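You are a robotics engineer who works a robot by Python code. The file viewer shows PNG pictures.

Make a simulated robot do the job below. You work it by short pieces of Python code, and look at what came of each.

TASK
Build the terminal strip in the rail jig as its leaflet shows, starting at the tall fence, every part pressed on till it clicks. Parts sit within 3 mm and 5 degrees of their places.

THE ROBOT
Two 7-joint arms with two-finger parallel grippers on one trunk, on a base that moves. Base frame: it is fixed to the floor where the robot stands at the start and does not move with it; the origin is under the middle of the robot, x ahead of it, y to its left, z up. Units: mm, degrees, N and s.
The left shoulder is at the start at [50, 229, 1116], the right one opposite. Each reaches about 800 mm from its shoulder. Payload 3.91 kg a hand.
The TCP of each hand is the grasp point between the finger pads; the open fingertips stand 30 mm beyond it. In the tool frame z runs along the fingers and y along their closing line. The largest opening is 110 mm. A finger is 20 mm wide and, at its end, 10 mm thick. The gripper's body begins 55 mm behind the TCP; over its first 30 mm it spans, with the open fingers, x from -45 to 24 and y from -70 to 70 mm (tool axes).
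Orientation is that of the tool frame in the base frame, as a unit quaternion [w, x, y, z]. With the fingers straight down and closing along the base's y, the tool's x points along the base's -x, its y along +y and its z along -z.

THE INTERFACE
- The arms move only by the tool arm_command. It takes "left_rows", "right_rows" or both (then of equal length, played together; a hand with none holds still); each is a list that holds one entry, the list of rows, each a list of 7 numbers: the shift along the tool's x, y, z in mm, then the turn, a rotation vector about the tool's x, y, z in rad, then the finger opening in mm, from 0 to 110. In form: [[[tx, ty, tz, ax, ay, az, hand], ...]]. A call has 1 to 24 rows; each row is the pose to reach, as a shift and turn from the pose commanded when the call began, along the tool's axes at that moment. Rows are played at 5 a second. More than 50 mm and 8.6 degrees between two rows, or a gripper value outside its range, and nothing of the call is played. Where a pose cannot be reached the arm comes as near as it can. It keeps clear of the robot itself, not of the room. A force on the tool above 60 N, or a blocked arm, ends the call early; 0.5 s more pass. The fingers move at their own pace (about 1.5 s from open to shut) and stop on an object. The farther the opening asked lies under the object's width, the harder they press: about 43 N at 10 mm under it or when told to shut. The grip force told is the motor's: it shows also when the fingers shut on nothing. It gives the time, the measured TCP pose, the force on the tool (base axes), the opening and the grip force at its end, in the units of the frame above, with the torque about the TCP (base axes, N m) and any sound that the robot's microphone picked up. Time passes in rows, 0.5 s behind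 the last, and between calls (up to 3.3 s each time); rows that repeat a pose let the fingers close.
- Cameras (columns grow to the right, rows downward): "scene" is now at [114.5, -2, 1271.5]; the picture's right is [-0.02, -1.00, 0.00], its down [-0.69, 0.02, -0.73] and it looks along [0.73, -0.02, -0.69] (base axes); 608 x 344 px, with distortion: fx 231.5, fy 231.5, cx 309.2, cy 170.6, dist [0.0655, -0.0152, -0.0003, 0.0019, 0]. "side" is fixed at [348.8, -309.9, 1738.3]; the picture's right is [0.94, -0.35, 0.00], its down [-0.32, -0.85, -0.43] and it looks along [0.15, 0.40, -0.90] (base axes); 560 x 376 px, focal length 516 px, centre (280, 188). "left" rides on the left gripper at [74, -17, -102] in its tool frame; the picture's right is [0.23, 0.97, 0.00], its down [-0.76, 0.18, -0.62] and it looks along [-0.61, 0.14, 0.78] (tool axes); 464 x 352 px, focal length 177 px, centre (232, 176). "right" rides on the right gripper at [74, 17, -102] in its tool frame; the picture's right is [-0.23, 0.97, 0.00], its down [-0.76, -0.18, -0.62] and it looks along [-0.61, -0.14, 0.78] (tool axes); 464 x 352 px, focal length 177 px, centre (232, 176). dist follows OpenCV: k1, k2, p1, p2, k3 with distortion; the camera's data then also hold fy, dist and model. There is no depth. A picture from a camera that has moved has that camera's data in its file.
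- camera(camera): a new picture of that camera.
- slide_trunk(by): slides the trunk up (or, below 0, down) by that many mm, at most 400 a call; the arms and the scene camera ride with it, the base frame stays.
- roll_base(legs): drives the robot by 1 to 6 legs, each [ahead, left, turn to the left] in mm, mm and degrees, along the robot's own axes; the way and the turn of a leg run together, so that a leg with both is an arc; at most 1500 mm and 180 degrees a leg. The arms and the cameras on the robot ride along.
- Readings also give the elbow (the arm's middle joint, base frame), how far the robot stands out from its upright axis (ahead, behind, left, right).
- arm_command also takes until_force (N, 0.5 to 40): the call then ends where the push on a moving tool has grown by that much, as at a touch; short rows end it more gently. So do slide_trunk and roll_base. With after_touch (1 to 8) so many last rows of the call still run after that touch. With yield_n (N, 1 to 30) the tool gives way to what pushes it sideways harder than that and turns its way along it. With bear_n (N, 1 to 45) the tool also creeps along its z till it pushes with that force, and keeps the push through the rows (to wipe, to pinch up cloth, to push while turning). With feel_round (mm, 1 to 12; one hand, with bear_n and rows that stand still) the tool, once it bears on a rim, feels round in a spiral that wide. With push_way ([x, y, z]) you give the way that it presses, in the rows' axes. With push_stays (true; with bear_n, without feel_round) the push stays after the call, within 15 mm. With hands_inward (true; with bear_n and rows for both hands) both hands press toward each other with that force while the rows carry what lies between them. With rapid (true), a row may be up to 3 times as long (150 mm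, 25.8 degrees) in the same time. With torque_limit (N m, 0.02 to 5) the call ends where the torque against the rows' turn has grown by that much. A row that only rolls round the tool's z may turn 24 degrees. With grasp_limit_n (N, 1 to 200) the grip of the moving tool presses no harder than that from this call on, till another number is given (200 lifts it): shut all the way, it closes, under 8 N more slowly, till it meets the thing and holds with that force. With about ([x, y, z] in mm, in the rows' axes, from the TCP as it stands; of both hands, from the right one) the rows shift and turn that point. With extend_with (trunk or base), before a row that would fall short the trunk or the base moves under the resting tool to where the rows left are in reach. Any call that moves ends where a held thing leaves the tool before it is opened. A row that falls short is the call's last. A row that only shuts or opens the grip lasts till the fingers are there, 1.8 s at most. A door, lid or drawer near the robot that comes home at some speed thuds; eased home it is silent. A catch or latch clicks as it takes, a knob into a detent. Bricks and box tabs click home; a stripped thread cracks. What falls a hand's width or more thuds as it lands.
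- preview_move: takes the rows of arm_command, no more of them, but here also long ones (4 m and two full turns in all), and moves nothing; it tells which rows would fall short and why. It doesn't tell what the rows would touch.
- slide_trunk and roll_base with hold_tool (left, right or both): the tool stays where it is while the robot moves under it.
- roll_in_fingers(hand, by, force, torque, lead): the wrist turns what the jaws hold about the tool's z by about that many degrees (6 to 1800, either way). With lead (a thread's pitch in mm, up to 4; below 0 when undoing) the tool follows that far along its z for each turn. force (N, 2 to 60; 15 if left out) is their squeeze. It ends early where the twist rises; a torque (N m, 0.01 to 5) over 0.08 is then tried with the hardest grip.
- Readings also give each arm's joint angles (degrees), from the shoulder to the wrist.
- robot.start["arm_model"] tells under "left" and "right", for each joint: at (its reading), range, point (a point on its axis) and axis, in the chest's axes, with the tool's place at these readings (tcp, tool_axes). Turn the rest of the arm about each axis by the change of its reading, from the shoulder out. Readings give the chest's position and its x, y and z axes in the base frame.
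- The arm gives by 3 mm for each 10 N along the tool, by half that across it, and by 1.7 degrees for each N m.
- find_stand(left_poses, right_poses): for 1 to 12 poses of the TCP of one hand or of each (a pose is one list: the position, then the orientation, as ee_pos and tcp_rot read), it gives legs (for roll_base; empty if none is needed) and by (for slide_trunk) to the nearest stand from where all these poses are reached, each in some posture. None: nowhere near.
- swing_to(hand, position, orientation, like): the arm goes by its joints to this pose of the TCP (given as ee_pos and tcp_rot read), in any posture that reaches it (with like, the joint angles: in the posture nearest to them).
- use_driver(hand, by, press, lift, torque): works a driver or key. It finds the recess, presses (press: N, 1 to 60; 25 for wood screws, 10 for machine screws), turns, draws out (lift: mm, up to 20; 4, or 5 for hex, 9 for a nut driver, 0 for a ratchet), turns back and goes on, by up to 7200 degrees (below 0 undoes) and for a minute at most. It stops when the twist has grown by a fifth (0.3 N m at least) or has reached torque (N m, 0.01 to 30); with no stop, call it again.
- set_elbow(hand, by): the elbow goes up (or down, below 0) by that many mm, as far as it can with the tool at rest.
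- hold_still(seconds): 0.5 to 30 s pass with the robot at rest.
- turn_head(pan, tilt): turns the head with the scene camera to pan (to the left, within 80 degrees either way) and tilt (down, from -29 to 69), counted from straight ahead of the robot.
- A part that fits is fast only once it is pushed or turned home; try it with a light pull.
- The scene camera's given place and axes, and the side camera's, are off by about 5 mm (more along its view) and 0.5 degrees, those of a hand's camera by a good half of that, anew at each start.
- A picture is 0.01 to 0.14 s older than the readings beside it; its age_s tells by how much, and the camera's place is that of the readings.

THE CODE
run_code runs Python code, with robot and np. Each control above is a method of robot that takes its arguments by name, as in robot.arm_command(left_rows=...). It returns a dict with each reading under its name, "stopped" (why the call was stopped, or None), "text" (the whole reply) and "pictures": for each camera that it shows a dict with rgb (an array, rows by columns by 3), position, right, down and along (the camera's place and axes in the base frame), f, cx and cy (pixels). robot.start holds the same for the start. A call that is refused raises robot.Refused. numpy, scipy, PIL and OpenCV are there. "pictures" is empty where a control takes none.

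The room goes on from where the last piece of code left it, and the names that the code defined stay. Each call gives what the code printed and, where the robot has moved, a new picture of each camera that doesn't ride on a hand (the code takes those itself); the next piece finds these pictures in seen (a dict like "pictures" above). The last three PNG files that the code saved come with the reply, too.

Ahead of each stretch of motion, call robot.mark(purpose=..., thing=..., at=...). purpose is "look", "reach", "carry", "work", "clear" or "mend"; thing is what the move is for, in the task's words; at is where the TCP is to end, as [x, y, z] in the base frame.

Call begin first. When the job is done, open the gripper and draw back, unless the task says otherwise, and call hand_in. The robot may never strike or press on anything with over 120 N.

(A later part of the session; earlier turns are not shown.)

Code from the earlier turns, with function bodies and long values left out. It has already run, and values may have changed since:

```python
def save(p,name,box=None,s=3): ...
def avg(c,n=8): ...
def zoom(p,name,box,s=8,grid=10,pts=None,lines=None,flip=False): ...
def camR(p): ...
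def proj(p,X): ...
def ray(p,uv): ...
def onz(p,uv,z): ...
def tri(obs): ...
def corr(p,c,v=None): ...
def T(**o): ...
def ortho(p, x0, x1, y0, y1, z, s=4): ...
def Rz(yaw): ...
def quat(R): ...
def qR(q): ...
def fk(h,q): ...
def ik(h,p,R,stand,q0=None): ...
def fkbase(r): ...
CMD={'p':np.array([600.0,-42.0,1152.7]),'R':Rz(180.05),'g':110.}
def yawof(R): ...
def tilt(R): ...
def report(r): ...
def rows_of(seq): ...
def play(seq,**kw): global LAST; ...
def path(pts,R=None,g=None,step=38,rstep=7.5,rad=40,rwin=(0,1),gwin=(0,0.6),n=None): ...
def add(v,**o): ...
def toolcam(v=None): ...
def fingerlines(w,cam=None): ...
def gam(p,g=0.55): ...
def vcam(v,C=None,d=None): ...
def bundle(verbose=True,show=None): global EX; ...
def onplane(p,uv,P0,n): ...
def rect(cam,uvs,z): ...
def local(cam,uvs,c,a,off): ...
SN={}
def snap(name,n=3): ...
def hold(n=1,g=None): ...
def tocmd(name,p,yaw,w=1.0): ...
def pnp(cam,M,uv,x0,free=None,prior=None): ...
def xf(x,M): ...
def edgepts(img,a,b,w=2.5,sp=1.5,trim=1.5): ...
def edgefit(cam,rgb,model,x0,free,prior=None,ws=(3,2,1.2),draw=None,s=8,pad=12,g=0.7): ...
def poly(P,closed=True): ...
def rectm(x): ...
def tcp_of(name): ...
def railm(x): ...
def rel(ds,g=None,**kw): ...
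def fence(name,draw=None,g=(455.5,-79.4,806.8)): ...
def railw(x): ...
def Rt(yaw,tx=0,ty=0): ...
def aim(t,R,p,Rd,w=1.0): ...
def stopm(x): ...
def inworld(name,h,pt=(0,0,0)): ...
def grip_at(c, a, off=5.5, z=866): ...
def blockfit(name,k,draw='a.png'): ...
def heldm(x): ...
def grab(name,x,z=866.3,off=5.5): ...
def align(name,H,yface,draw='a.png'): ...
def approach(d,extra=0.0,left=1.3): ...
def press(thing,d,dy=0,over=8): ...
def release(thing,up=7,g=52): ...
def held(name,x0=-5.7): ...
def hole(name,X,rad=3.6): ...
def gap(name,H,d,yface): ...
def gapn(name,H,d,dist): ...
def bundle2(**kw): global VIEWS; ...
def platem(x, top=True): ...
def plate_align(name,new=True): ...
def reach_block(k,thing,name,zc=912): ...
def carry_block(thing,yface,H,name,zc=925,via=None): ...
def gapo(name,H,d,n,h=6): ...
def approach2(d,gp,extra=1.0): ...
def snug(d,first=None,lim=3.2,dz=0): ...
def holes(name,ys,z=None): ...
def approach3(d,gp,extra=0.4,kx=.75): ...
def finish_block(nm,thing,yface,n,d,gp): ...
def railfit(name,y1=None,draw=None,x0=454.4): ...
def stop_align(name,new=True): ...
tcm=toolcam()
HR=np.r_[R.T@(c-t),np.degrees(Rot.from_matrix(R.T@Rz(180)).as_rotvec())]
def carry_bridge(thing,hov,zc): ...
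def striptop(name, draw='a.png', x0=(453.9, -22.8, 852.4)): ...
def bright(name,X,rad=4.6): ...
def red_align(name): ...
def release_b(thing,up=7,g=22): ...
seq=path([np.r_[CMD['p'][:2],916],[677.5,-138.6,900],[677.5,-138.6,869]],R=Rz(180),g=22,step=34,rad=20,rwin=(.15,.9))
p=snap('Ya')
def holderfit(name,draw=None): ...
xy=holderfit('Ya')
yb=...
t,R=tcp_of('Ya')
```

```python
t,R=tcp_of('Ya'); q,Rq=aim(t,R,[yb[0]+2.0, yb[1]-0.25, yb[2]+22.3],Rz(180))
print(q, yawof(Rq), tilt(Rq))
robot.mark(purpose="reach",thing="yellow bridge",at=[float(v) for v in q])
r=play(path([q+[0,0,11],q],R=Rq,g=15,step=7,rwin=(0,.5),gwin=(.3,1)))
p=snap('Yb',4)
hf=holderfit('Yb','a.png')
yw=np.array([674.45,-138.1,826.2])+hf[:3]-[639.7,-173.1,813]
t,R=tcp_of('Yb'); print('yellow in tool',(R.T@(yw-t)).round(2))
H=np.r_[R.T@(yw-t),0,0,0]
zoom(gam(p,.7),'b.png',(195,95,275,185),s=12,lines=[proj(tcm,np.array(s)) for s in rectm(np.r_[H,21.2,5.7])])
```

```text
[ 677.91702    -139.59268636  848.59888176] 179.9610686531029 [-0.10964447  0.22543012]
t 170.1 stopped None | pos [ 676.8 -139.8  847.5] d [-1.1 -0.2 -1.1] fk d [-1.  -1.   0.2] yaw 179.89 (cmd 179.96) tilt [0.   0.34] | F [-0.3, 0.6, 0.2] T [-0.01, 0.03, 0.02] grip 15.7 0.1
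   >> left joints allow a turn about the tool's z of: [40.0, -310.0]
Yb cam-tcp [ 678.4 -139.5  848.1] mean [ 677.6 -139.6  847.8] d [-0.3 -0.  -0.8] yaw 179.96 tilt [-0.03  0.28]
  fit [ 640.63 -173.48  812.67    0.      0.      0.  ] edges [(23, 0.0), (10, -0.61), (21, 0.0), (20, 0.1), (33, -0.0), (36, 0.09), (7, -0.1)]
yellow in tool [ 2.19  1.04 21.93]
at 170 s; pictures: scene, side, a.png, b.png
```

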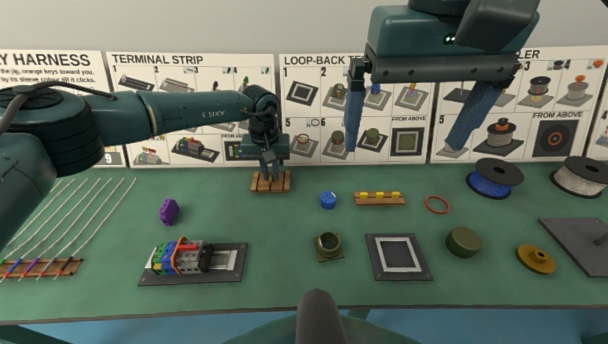

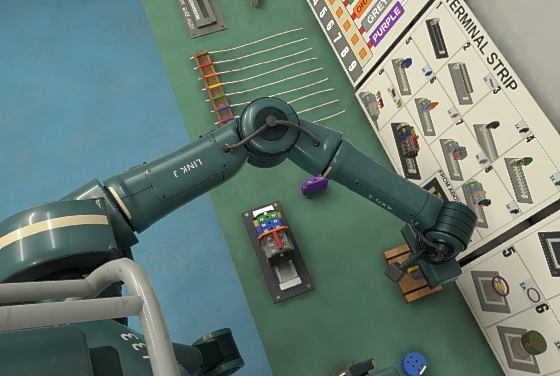

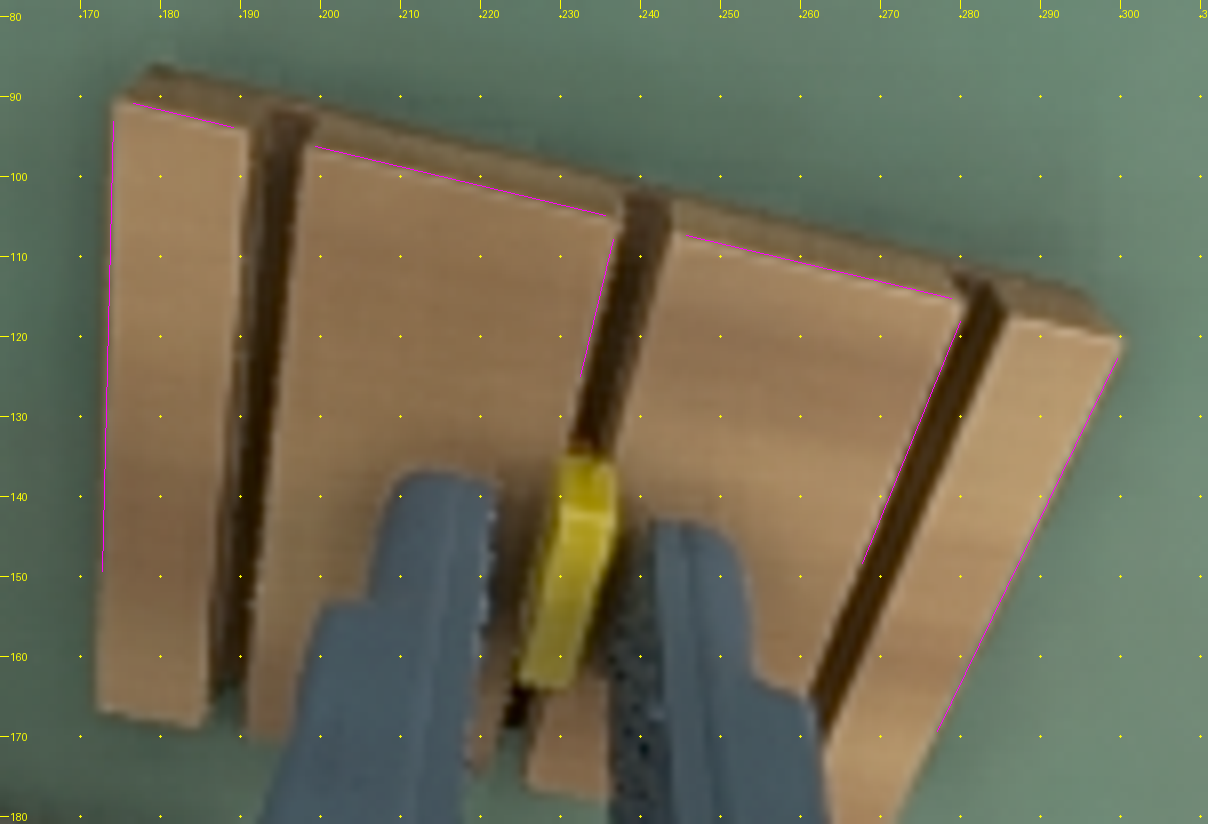

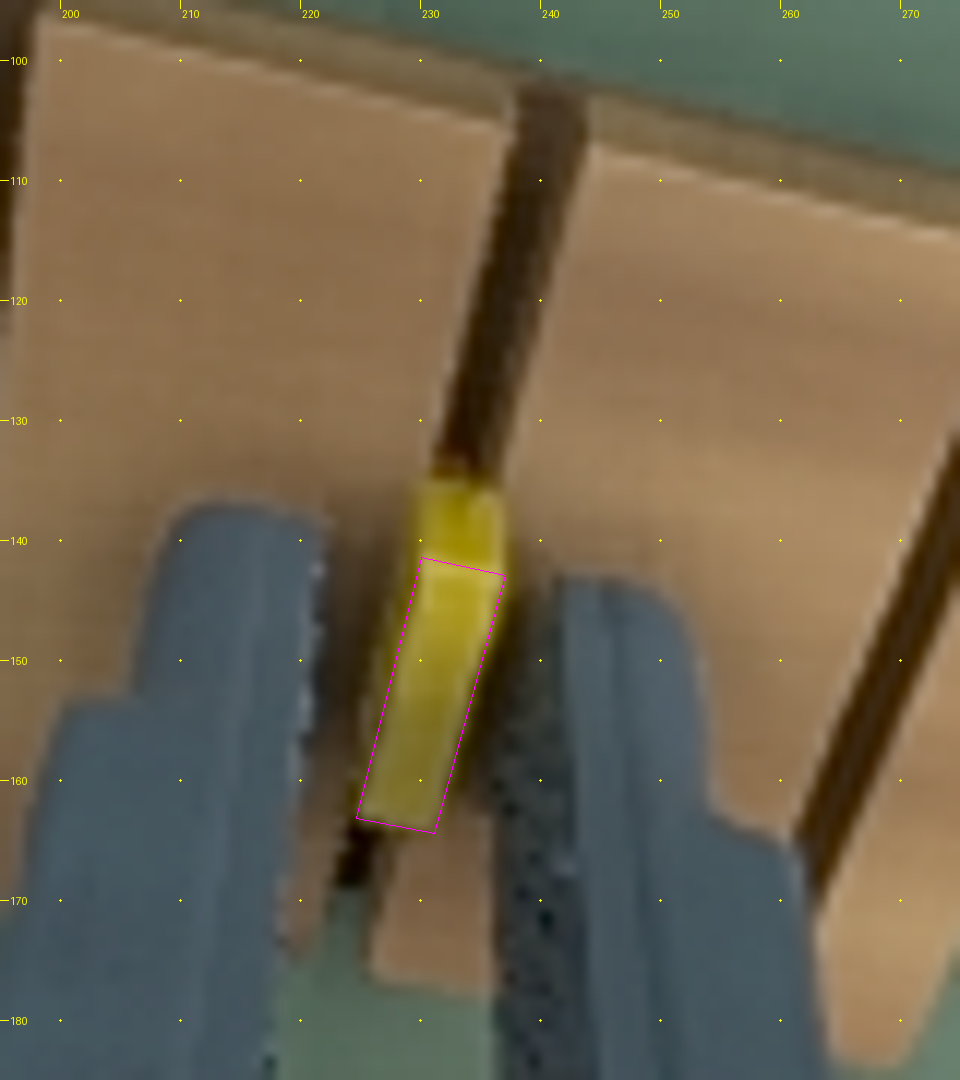

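```python
q=CMD['p']+[0,0.65,0.7]; R=CMD['R']
r=play([(q,R,15),(q,R,3.0),(q,R,3.0),(q,R,3.0)],grasp_limit_n=7.5)
r=play(hold(1,0),grasp_limit_n=26)
p=snap('Yc',4)
hf=holderfit('Yc','a.png')
yw=np.array([674.45,-138.1,826.2])+hf[:3]-[639.7,-173.1,813]
t,R=tcp_of('Yc'); print('yellow in tool',(R.T@(yw-t)).round(2))
H=np.r_[R.T@(yw-t),0,0,0]
zoom(gam(p,.7),'b.png',(195,95,275,185),s=12,lines=[proj(tcm,np.array(s)) for s in rectm(np.r_[H,21.2,5.7])])
print(HR)
```

```text
t 171.7 stopped None | pos [ 677.  -139.8  848.4] d [-0.9 -0.9 -0.9] fk d [-1.  -0.9  0.4] yaw 179.89 (cmd 179.96) tilt [0.   0.34] | F [0.0, -0.6, 0.4] T [0.02, 0.02, 0.05] grip 5.3 10.8
   >> left_mean force: [0.15, 0.39, -0.16]
   >> left joints allow a turn about the tool's z of: [40.0, -310.0]
t 172.3 stopped None | pos [ 677.  -139.8  848.3] d [-0.9 -0.9 -1. ] fk d [-1.  -0.9  0.4] yaw 179.89 (cmd 179.96) tilt [0.   0.34] | F [0.5, -0.4, -0.2] T [0.0, 0.02, 0.02] grip 5.3 24.3
   >> left_mean force: [0.35, -0.06, -0.29]
   >> left joints allow a turn about the tool's z of: [40.0, -310.0]
Yc cam-tcp [ 678.3 -140.1  848. ] mean [ 677.6 -139.9  848.1] d [-0.3 -1.  -1.2] yaw 179.98 tilt [0.03 0.32]
  fit [ 640.67 -174.03  811.82    0.      0.      0.  ] edges [(23, -0.0), (10, -0.7), (21, -0.0), (20, -0.0), (33, -0.0), (36, 0.1), (7, -0.0)]
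yellow in tool [ 2.24  0.78 23.13]
[-1.14737754  0.2        23.05127462  0.          0.34141502  0.        ]
at 172 s; pictures: scene, side, a.png, b.png
```

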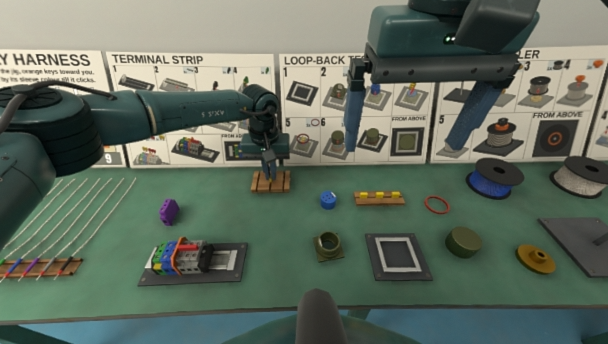

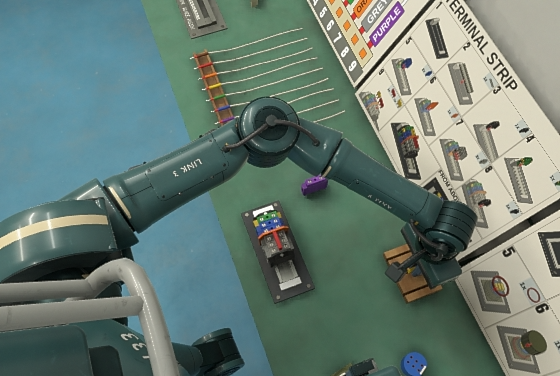

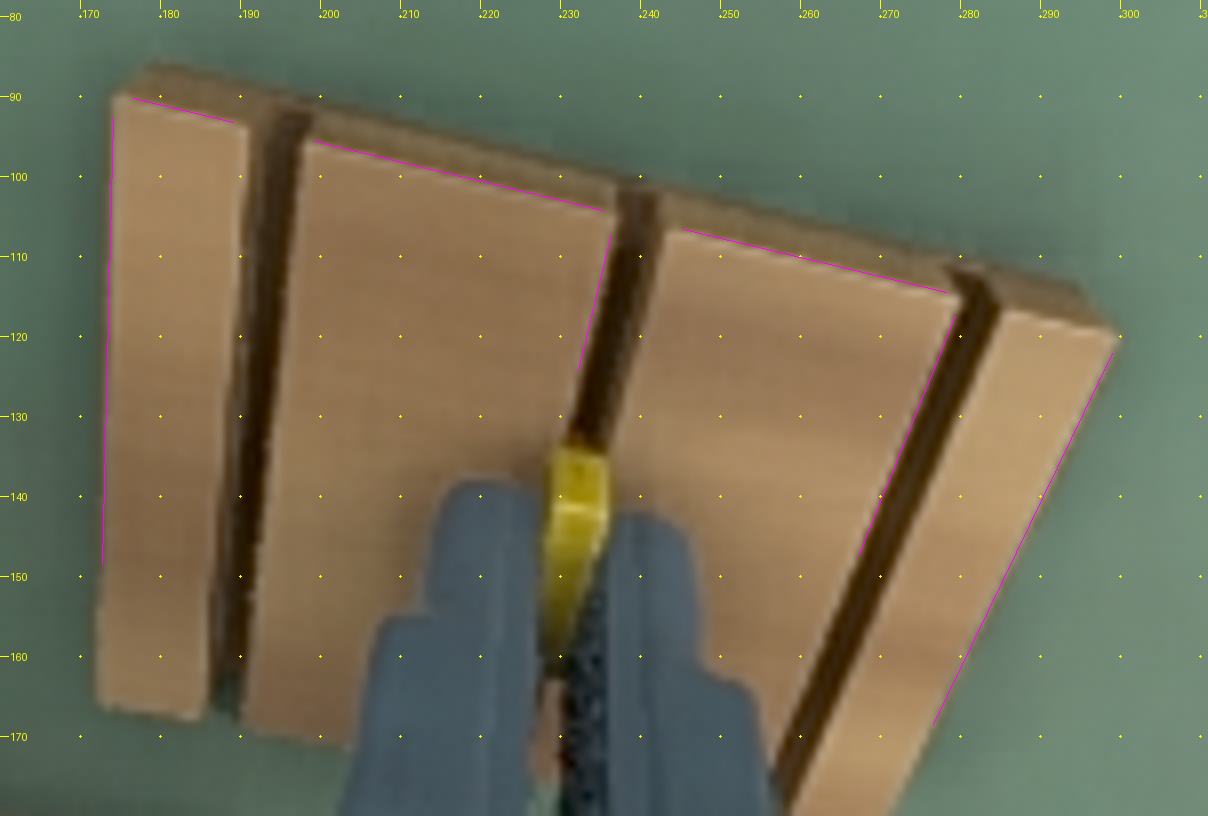

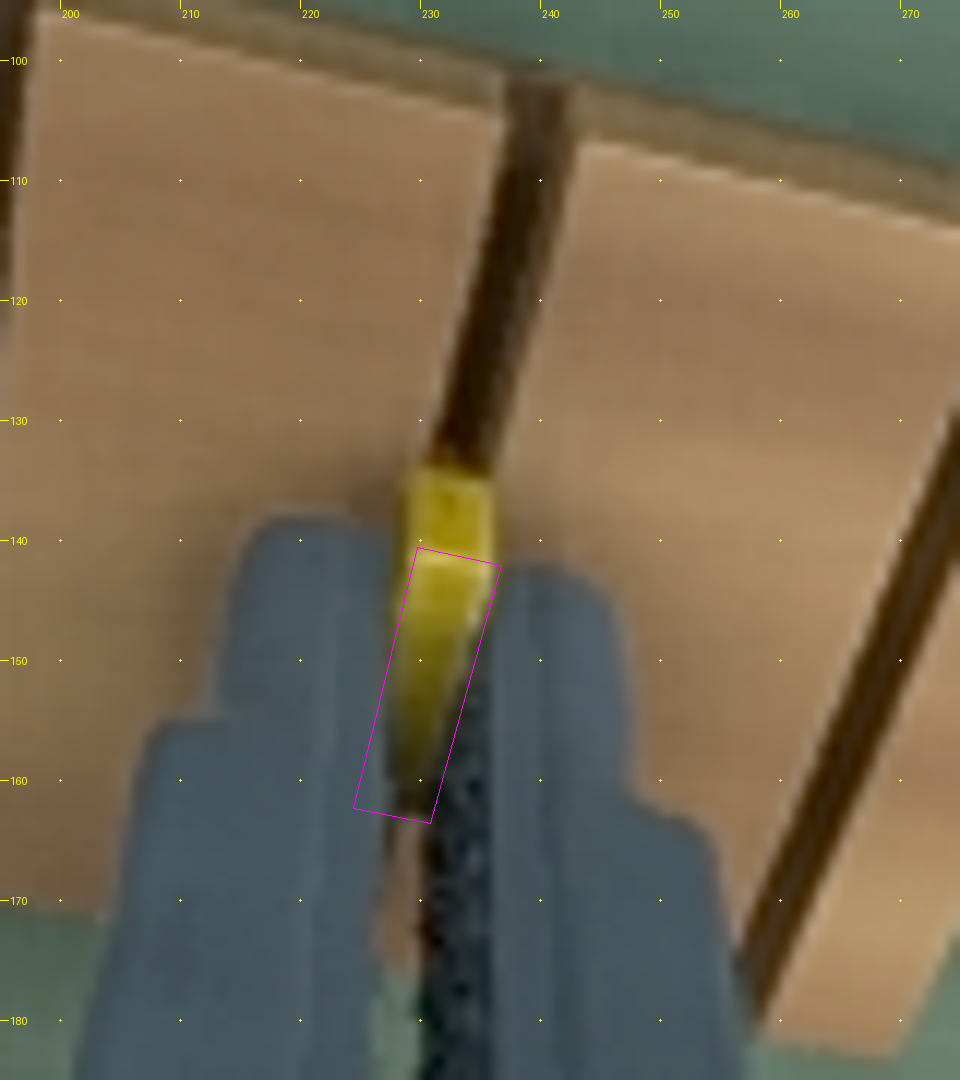

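```python
HY=np.array([2.15,0.2,22.9,0,0,0])
r=carry_bridge("yellow bridge",np.array([455.3,26.0,910.]),926)
p=snap('Yd',4)
zoom(gam(p,.7),'a.png',(160,40,320,200),s=7,lines=[proj(tcm,np.array(s)) for s in rectm(np.r_[HY,21.2,5.7])])
zoom(gam(p,.7),'b.png',(195,95,275,185),s=12,grid=0)
```

```text
18
t 177.0 stopped None | pos [454.5  26.9 910.9] d [-0.8  0.9  0.9] fk d [-0.5  1.   0.1] yaw -89.84 (cmd -90.00) tilt [-0.08 -0.24] | F [-1.0, -0.5, -1.0] T [0.02, -0.01, 0.01] grip 5.3 24.6
   >> left_mean force: [-0.05, -0.11, -0.24]
   >> left joints allow a turn about the tool's z of: [140.0, -200.0]
Yd cam-tcp [455.   25.9 912. ] mean [454.8  26.4 911.4] d [-0.5  0.4  1.4] yaw -89.91 tilt [-0.11 -0.15]
at 177 s; pictures: scene, side, a.png, b.png
```

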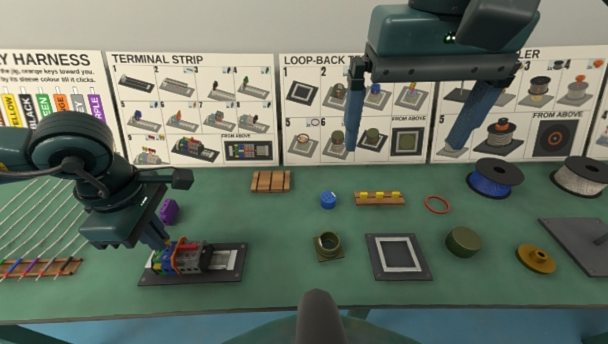

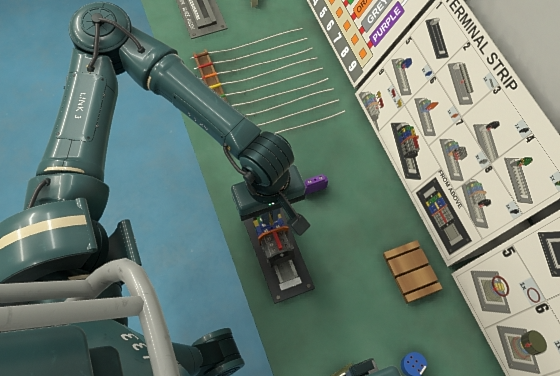

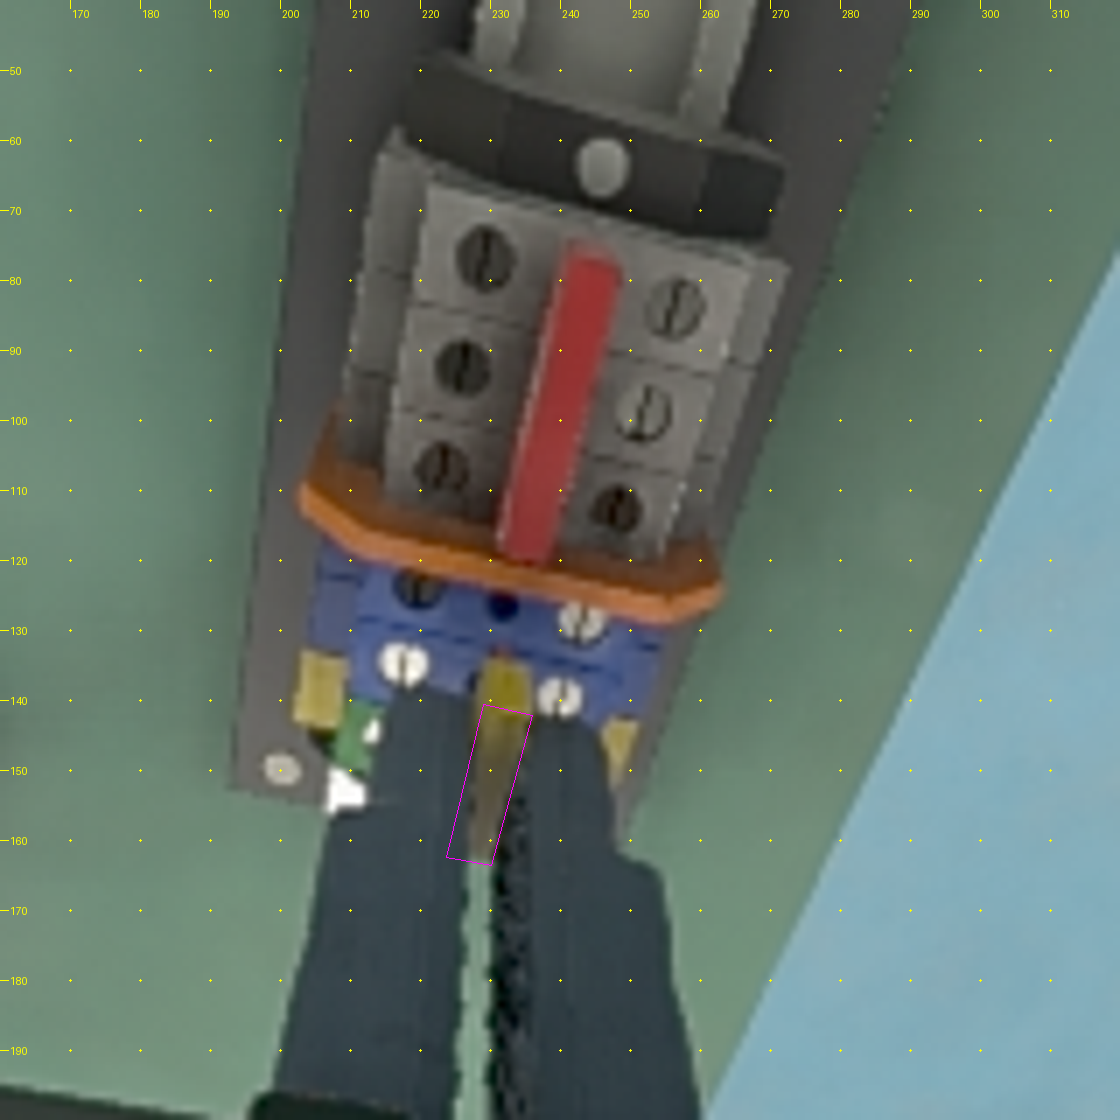

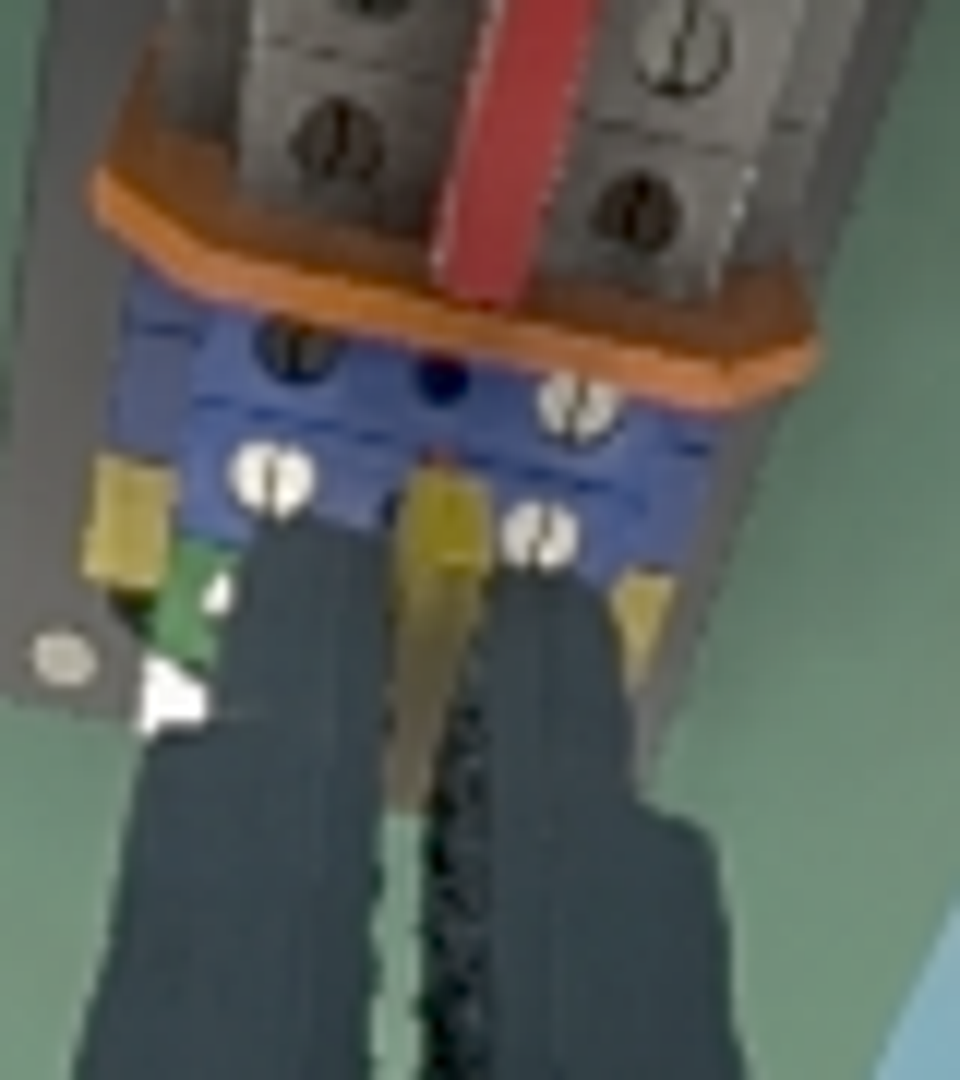

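```python
def yel_align(name,new=True):
    p=snap(name,4) if new else SN[name]
    cam=vcam(name)
    try:
        xr=railfit(name,-44)
    except Exception as e: print('rail',e)
    return p,cam
p,cam=yel_align('Yd',False)
for zt in (851.4,852.4,853.4):
    s=onz(cam,bright('Yd',[453.9,-34,zt-8.4]),zt-8.4)
    h=onz(cam,np.array([231.8,126.4]),zt)
    a=onz(cam,bright('Yd',onz(cam,np.array([217.7,135.0]),zt)),zt); b=onz(cam,bright('Yd',onz(cam,np.array([240,139.6]),zt),rad=4),zt)
    print(zt,'screw',s.round(2),'hole',h.round(2),'far blue screws',a.round(2),b.round(2),'mid',((a+b)/2).round(2),np.linalg.norm(a-b).round(2))
pn=inworld('Yd',HY,(6.1,0,24.2)); pf=inworld('Yd',HY,(-6.1,0,24.2)); print(pn.round(2),pf.round(2),proj(cam,pn))
# plate top edge
pl=edgefit(cam,p['rgb'],lambda x:[xf(x,s) for s in ([[-18,1.6,0],[18,1.6,0]],[[-18,-1.6,0],[-5,-1.6,0]],[[5,-1.6,0],[18,-1.6,0]])],[454,9.6,862.5,0,0,0],[1,5],draw='c.png')
rd=edgefit(cam,p['rgb'],rectm,[454,-10.5,865.5,0,0,0,33.5,5.7],[0,1,2,5],draw='a.png')
zoom(gam(p,.7),'b.png',(210,115,255,160),s=22,pts=[proj(cam,pn)[0]],lines=[proj(tcm,np.array(s)) for s in rectm(np.r_[HY,21.2,5.7])+rectm(np.r_[HY+[0,0,12.7,0,0,0],21.2,5.7])])
```

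```text
fit [454.72  26.4  812.5    0.     0.     0.03] edges [(24, 0.0), (23, -0.0)]
851.4 screw [454.41 -35.12 843.  ] hole [454.55  16.83 851.4 ] far blue screws [466.27  28.42 851.4 ] [443.32  28.51 851.4 ] mid [454.8   28.47 851.4 ] 22.96
852.4 screw [454.49 -35.21 844.  ] hole [454.64  16.42 852.4 ] far blue screws [466.3   27.95 852.4 ] [443.48  28.03 852.4 ] mid [454.89  27.99 852.4 ] 22.82
853.4 screw [454.58 -35.28 845.  ] hole [454.73  16.01 853.4 ] far blue screws [466.32  27.47 853.4 ] [443.64  27.55 853.4 ] mid [454.98  27.51 853.4 ] 22.68
[454.49  18.04 864.36] [454.47  30.24 864.33] [[231.51566996 133.34317686]]
  fit [454.     8.58 862.5    0.     0.     0.23] edges [(25, -0.21), (8, 0.27), (8, 0.29)]
  fit [451.92  -6.64 851.18   0.     0.     2.23  33.5    5.7 ] edges [(11, -0.19), (3, -0.0), (15, -0.32), (3, -0.11)]
at 177 s; pictures: c.png, a.png, b.png
```

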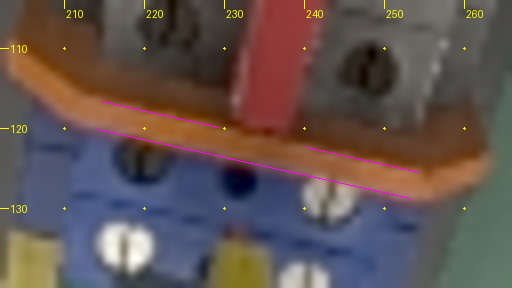

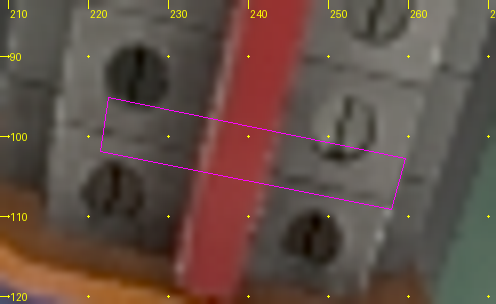

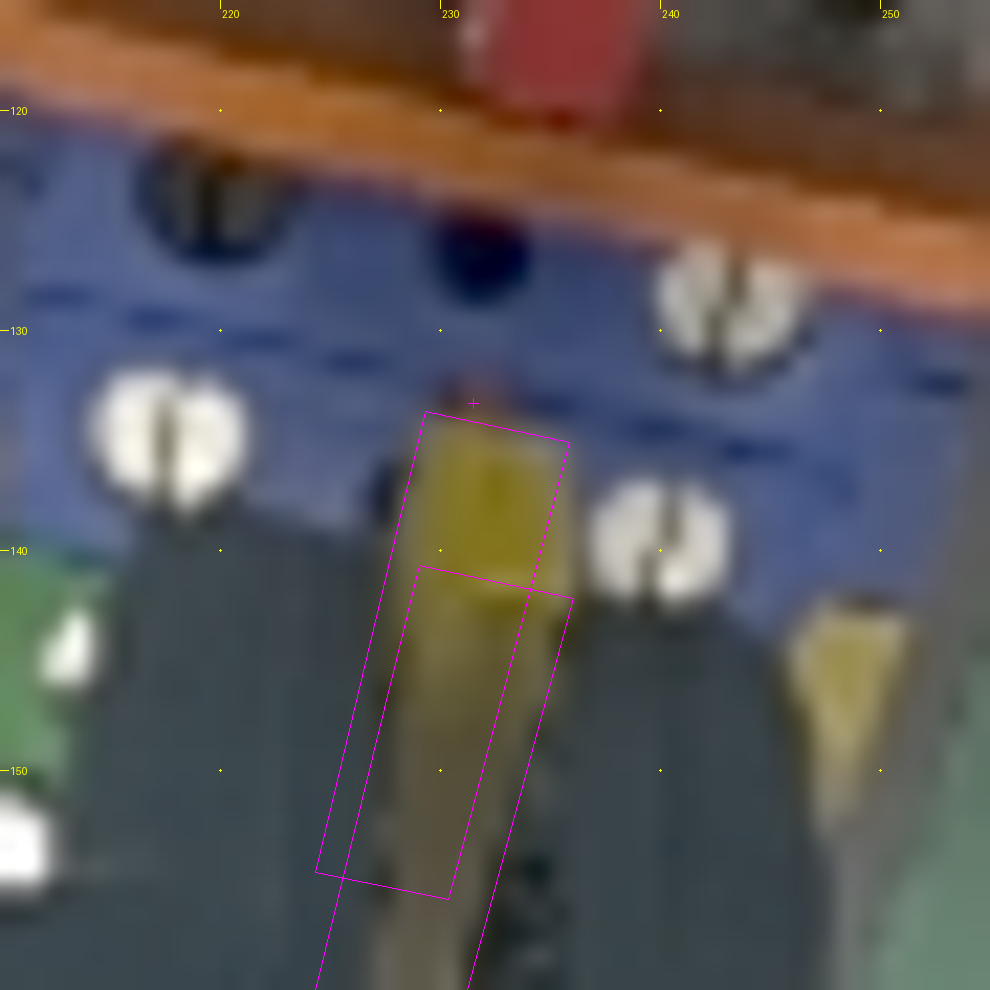

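```python
robot.mark(purpose="carry",thing="yellow bridge",at=[455.5,24.2,895.0])
r=rel([[.1,-1.0,-2.5],[.2,-1.7,-6],[.2,-1.85,-8.7]])
p,cam=yel_align('Ye')
for zt in (851.4,852.4,853.4):
    s=onz(cam,bright('Ye',[454.2,-35,zt-8.4]),zt-8.4)
    pn=inworld('Ye',HY,(6.1,0,24.2))
    print(zt,'screw',s.round(2),'pin->hole',(s+[.15,51.4,8.4]-pn).round(2))
pl=edgefit(cam,p['rgb'],lambda x:[xf(x,s) for s in ([[-18,1.6,0],[18,1.6,0]],[[-18,-1.6,0],[-5,-1.6,0]],[[5,-1.6,0],[18,-1.6,0]])],[454,9.0,862.5,0,0,0],[1,5])
print(pn.round(2))
zoom(gam(p,.7),'b.png',(205,110,260,160),s=20,pts=[proj(cam,pn)[0]])
```

```text
t 178.0 stopped None | pos [455.4  25.4 900.1] d [-0.1  1.2 -1.2] fk d [ 0.2  0.7 -0.9] yaw -89.84 (cmd -90.00) tilt [-0.16 -0.16] | F [-0.4, 0.4, 0.3] T [0.01, -0.03, 0.0] grip 5.3 24.5
   >> left joints allow a turn about the tool's z of: [140.0, -200.0]
Ye cam-tcp [455.2  25.5 901.1] mean [455.3  25.5 900.6] d [-0.2  1.3 -0.7] yaw -89.87 tilt [-0.18 -0.15]
  fit [454.35  25.46 811.45   0.     0.     0.03] edges [(26, -0.01), (24, 0.0)]
851.4 screw [454.22 -33.63 843.  ] pin->hole [-0.63  0.69 -2.11]
852.4 screw [454.31 -33.73 844.  ] pin->hole [-0.53  0.58 -1.11]
853.4 screw [454.41 -33.84 845.  ] pin->hole [-0.43  0.47 -0.11]
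  fit [454.     9.71 862.5    0.     0.    -0.02] edges [(26, -0.19), (9, 0.2), (9, 0.21)]
[455.    17.08 853.51]
at 178 s; pictures: scene, side, b.png
```

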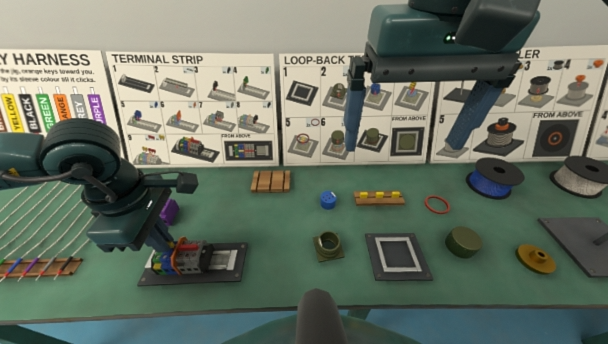

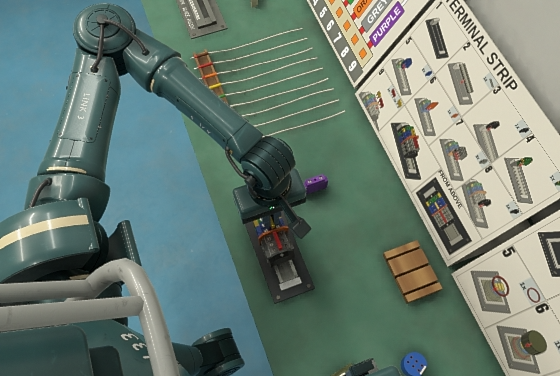

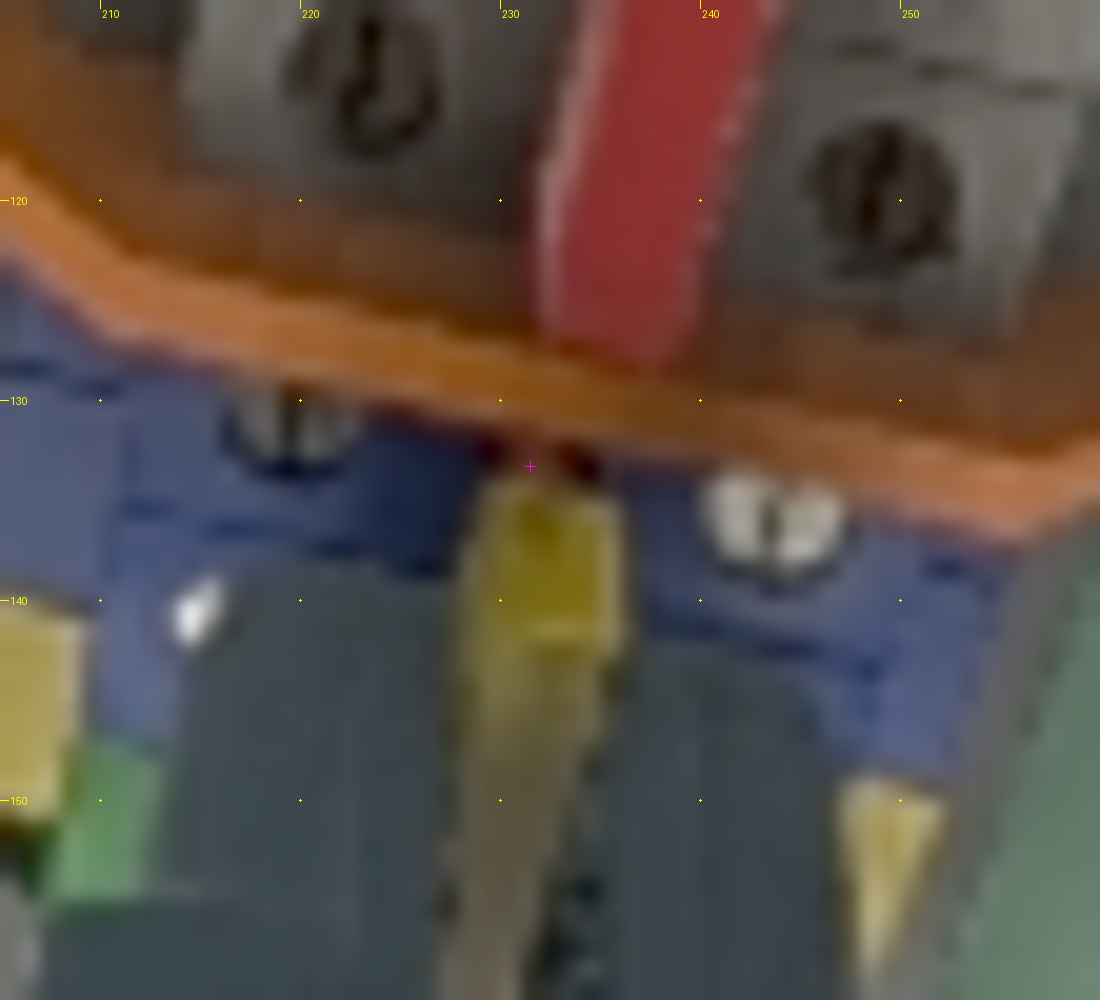

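```python
r=rel([[-.35,.3,-1.2],[-.4,.35,-3.2],[-.4,.35,-5.5]])
p,cam=yel_align('Yf')
print(inworld('Yf',HY,(6.1,0,24.2)).round(2), 'body over top',inworld('Yf',HY,(0,0,12.7))[2]-852.4)
zoom(gam(p,.7),'b.png',(205,110,260,160),s=20,lines=[proj(tcm,np.array(s)) for s in rectm(np.r_[HY,21.2,5.7])])
```

```text
t 179.1 stopped None | pos [455.5  25.5 895.5] d [ 0.4  1.  -0.3] fk d [ 0.2  0.9 -0.8] yaw -89.84 (cmd -90.00) tilt [-0.08 -0.24] | F [-0.1, 0.0, -0.1] T [0.01, -0.01, -0.03] grip 5.3 24.3
   >> left joints allow a turn about the tool's z of: [140.0, -200.0]
Yf cam-tcp [455.2  24.7 895.7] mean [455.3  25.1 895.6] d [ 0.2  0.6 -0.2] yaw -89.84 tilt [-0.11 -0.19]
  fit [455.13  25.11 811.65   0.     0.     0.03] edges [(26, 0.0), (25, -0.01)]
[455.06  16.7  848.51] body over top 7.593967245684439
at 179 s; pictures: scene, side, b.png
```

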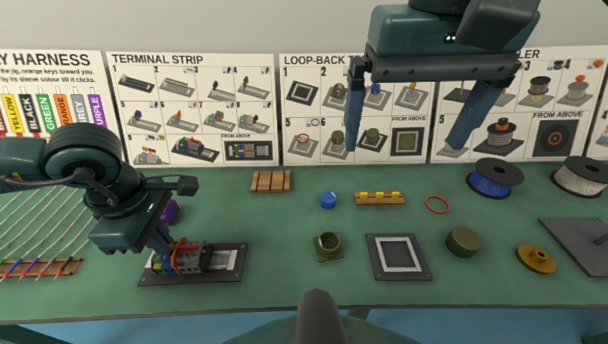

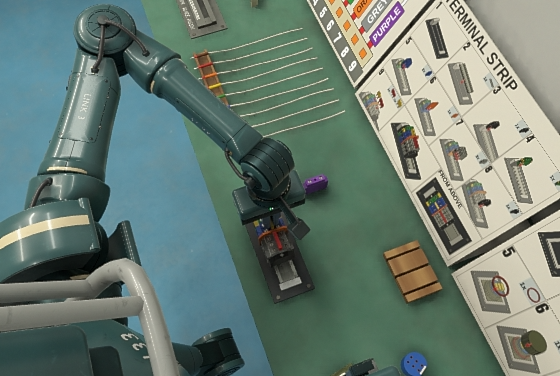

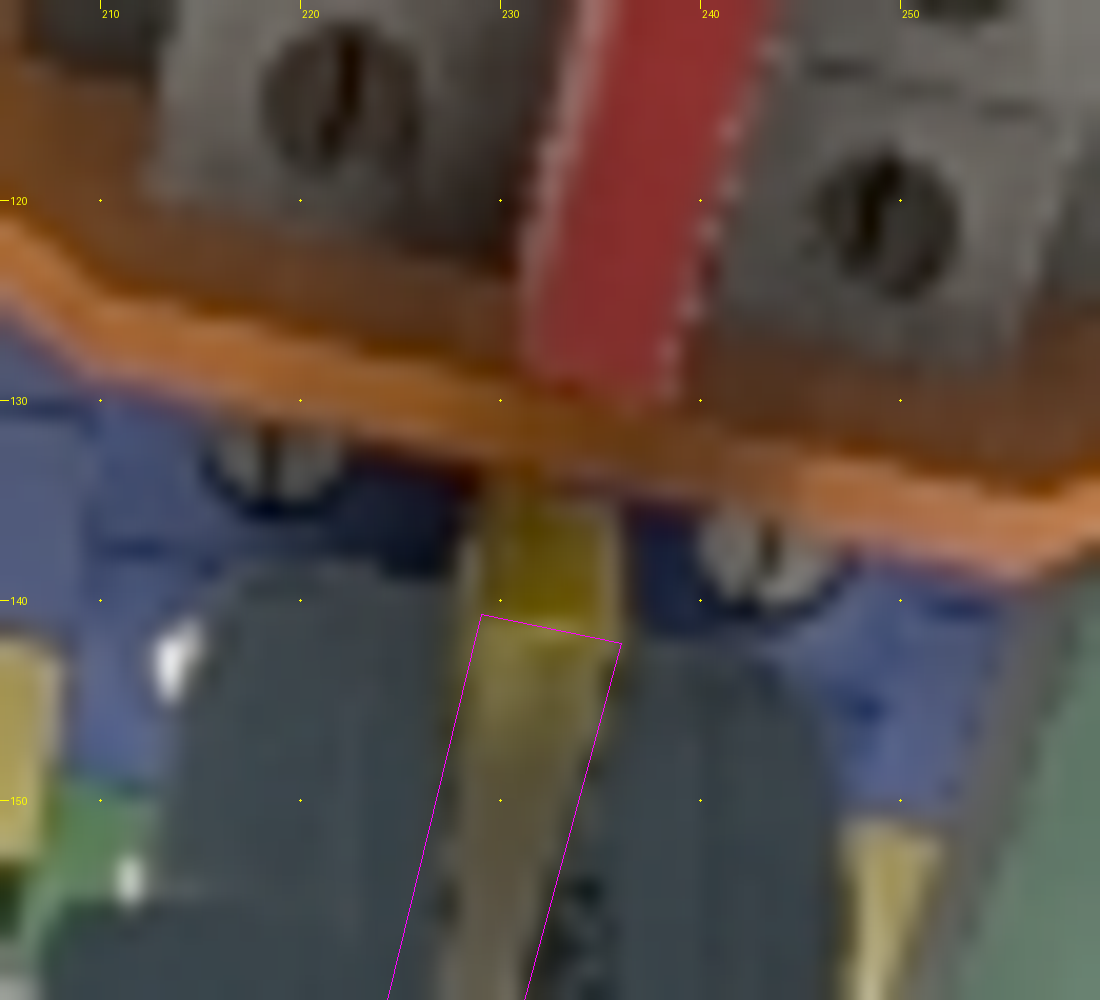

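```python
robot.mark(purpose="work",thing="yellow bridge",at=[455.1,25.0,888.0])
r=rel([[0,0,-2.5],[0,0,-5.5],[0,0,-8],[0,0,-10.5],[0,0,-12.8],[0,0,-14.6]])
print(r['text'])
p,cam=yel_align('Yg')
print('body over top',inworld('Yg',HY,(0,0,12.7))[2]-852.4)
zoom(gam(p,.7),'b.png',(205,110,260,160),s=20,lines=[proj(tcm,np.array(s)) for s in rectm(np.r_[HY,21.2,5.7])])
```

```text
t 180.6 stopped None | pos [455.2  25.1 888.9] d [0.1 0.6 7.7] fk d [ 0.3 -0.4  8.2] yaw -89.84 (cmd -90.00) tilt [0.24 0.08] | F [-0.6, 5.0, 21.5] T [0.08, 0.09, 0.0] grip 5.3 24.5
   >> left joints allow a turn about the tool's z of: [140.0, -200.0]
   >> heard: snap
time: 180.6
left_ee_pos: [455.2, 25.1, 888.9]
left_tcp_rot: [-0.002, 0.708, -0.706, 0.001]
left_contact_force: [-0.6, 5.0, 21.5]
left_wrist_torque: [0.08, 0.09, 0.0]
left_grip_width: 5.3
left_grasp_force: 24.5
left_joint angles: [103.7, 67.5, -113.7, 129.8, -93.2, 78.2, -28.2]
left_elbow: [297.3, 273.0, 1141.6]
right_ee_pos: [446.8, -346.5, 1129.4]
right_tcp_rot: [0.001, 0.002, 1.0, 0.0]
right_contact_force: [0.4, 0.2, -0.8]
right_wrist_torque: [-0.05, 0.02, -0.01]
right_grip_width: 110.2
right_grasp_force: 0.1
right_joint angles: [102.5, 31.9, -63.3, 113.2, -65.1, 115.1, -90.5]
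right_elbow: [429.2, -611.4, 1183.0]
left joints allow a turn about the tool's z of: [140.0, -200.0]
trunk travel left (down, up): [-336.0, 167.0]
robot x, y, heading: [116.9, -234.7, 0.0]
stands out: [397.0, 295.0, 574.0, 446.0]
chest position: [113.0, -235.3, 1116.8]
chest axes: [[1.0, -0.0023, 0.0012], [0.0023, 1.0, 0.0004], [-0.0012, -0.0004, 1.0]]
head pan, tilt: [-1.3, 43.4]
heard: snap
Yg cam-tcp [455.1  24.6 889. ] mean [455.1  24.8 889. ] d [0.  0.3 7.8] yaw -89.89 tilt [0.17 0.06]
  fit [454.95  24.83 811.67   0.     0.     0.03] edges [(27, -0.0), (26, -0.01)]
body over top 0.9610083077894842
at 181 s; pictures: scene, side, b.png
```

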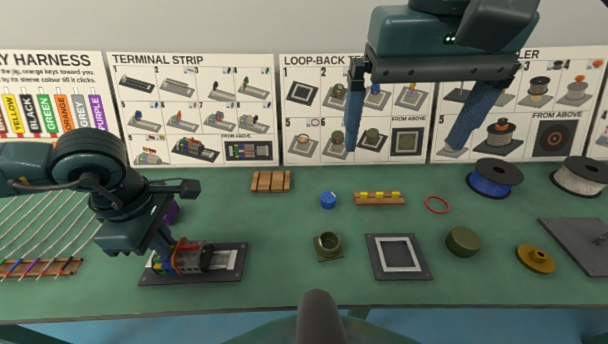

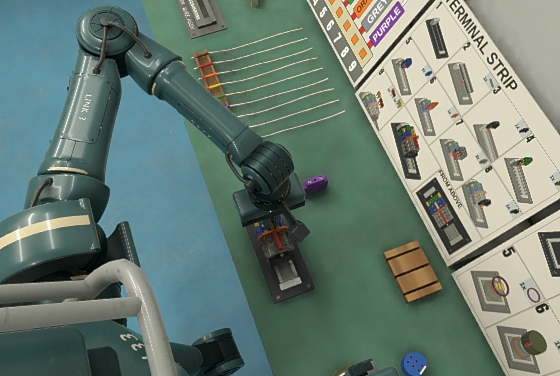

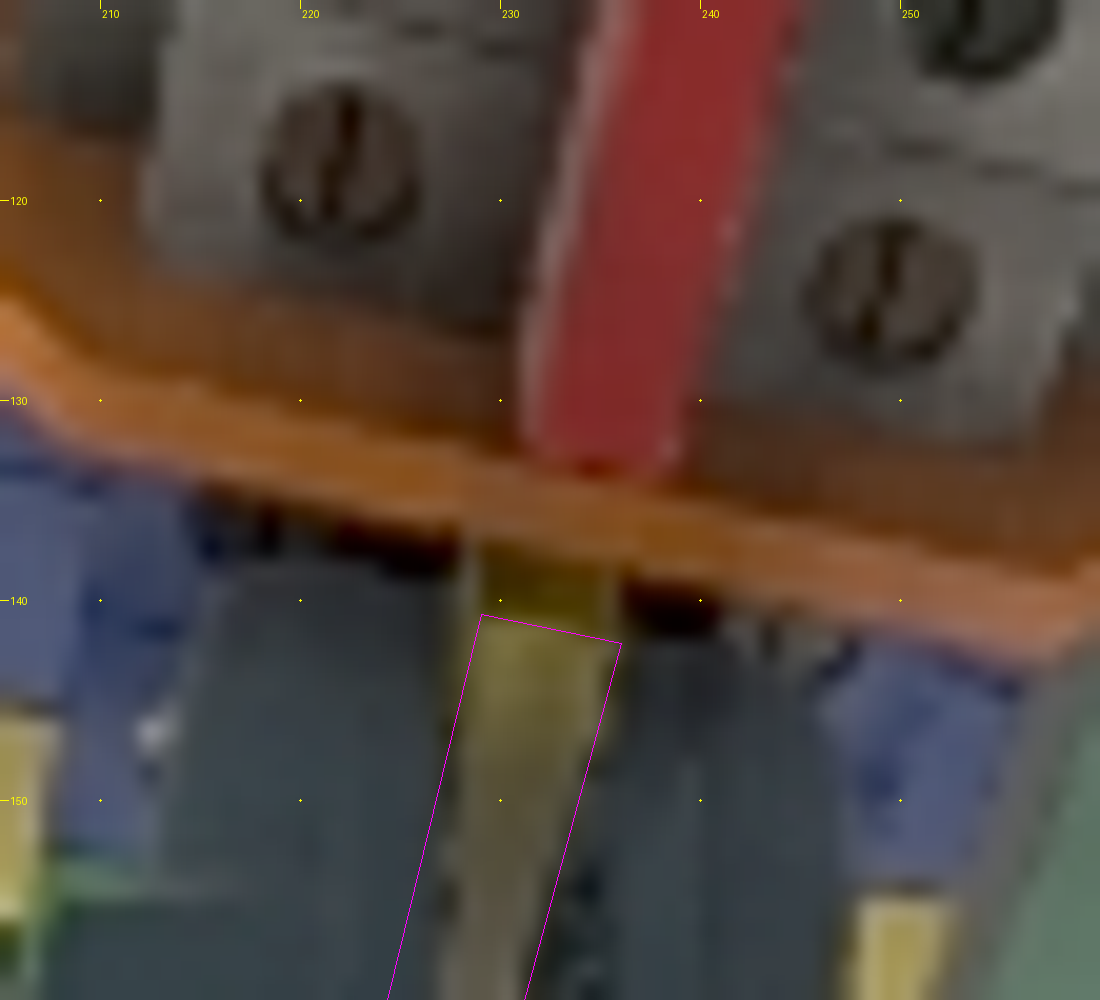

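```python
r=release_b("yellow bridge",up=7)
p0=CMD['p'].copy()
robot.mark(purpose="clear",thing="terminal strip",at=[455,95,1000])
r=play(path([p0+[0,0,40],np.array([455,95,1000.])],g=60,step=24,rad=18,gwin=(.2,1)))
p=snap('Z',5)
zoom(gam(p,.7),'a.png',(180,0,320,140),s=8,grid=0)
sd=avg('side',5); sc=avg('scene',5)
zoom(gam(sd,.8),'b.png',(225,185,330,315),s=8,grid=0)
zoom(gam(sc,.8),'c.png',(100,50,290,300),s=5,grid=0)
```

```text
t 181.5 stopped None | pos [454.6  23.9 887.5] d [-0.8 -0.5 -0.7] fk d [-0.5 -0.2  0. ] yaw -89.92 (cmd -90.00) tilt [0.08 0.08] | F [0.2, -0.3, 0.5] T [0.04, 0.0, 0.0] grip 22.3 0.1
   >> left joints allow a turn about the tool's z of: [140.0, -200.0]
t 183.5 stopped None | pos [454.   95.9 999.7] d [-1.   0.9 -0.3] fk d [-0.1  1.1 -0.6] yaw -89.92 (cmd -90.00) tilt [ 0.16 -0.32] | F [-0.6, -0.1, -0.6] T [0.0, -0.01, 0.01] grip 59.7 0.0
   >> left joints allow a turn about the tool's z of: [120.0, -210.0]
Z cam-tcp [455.5  95.4 997.8] mean [454.7  95.6 998.7] d [-0.3  0.6 -1.3] yaw -89.90 tilt [ 0.11 -0.35]
at 183 s; pictures: scene, side, a.png, b.png, c.png
```

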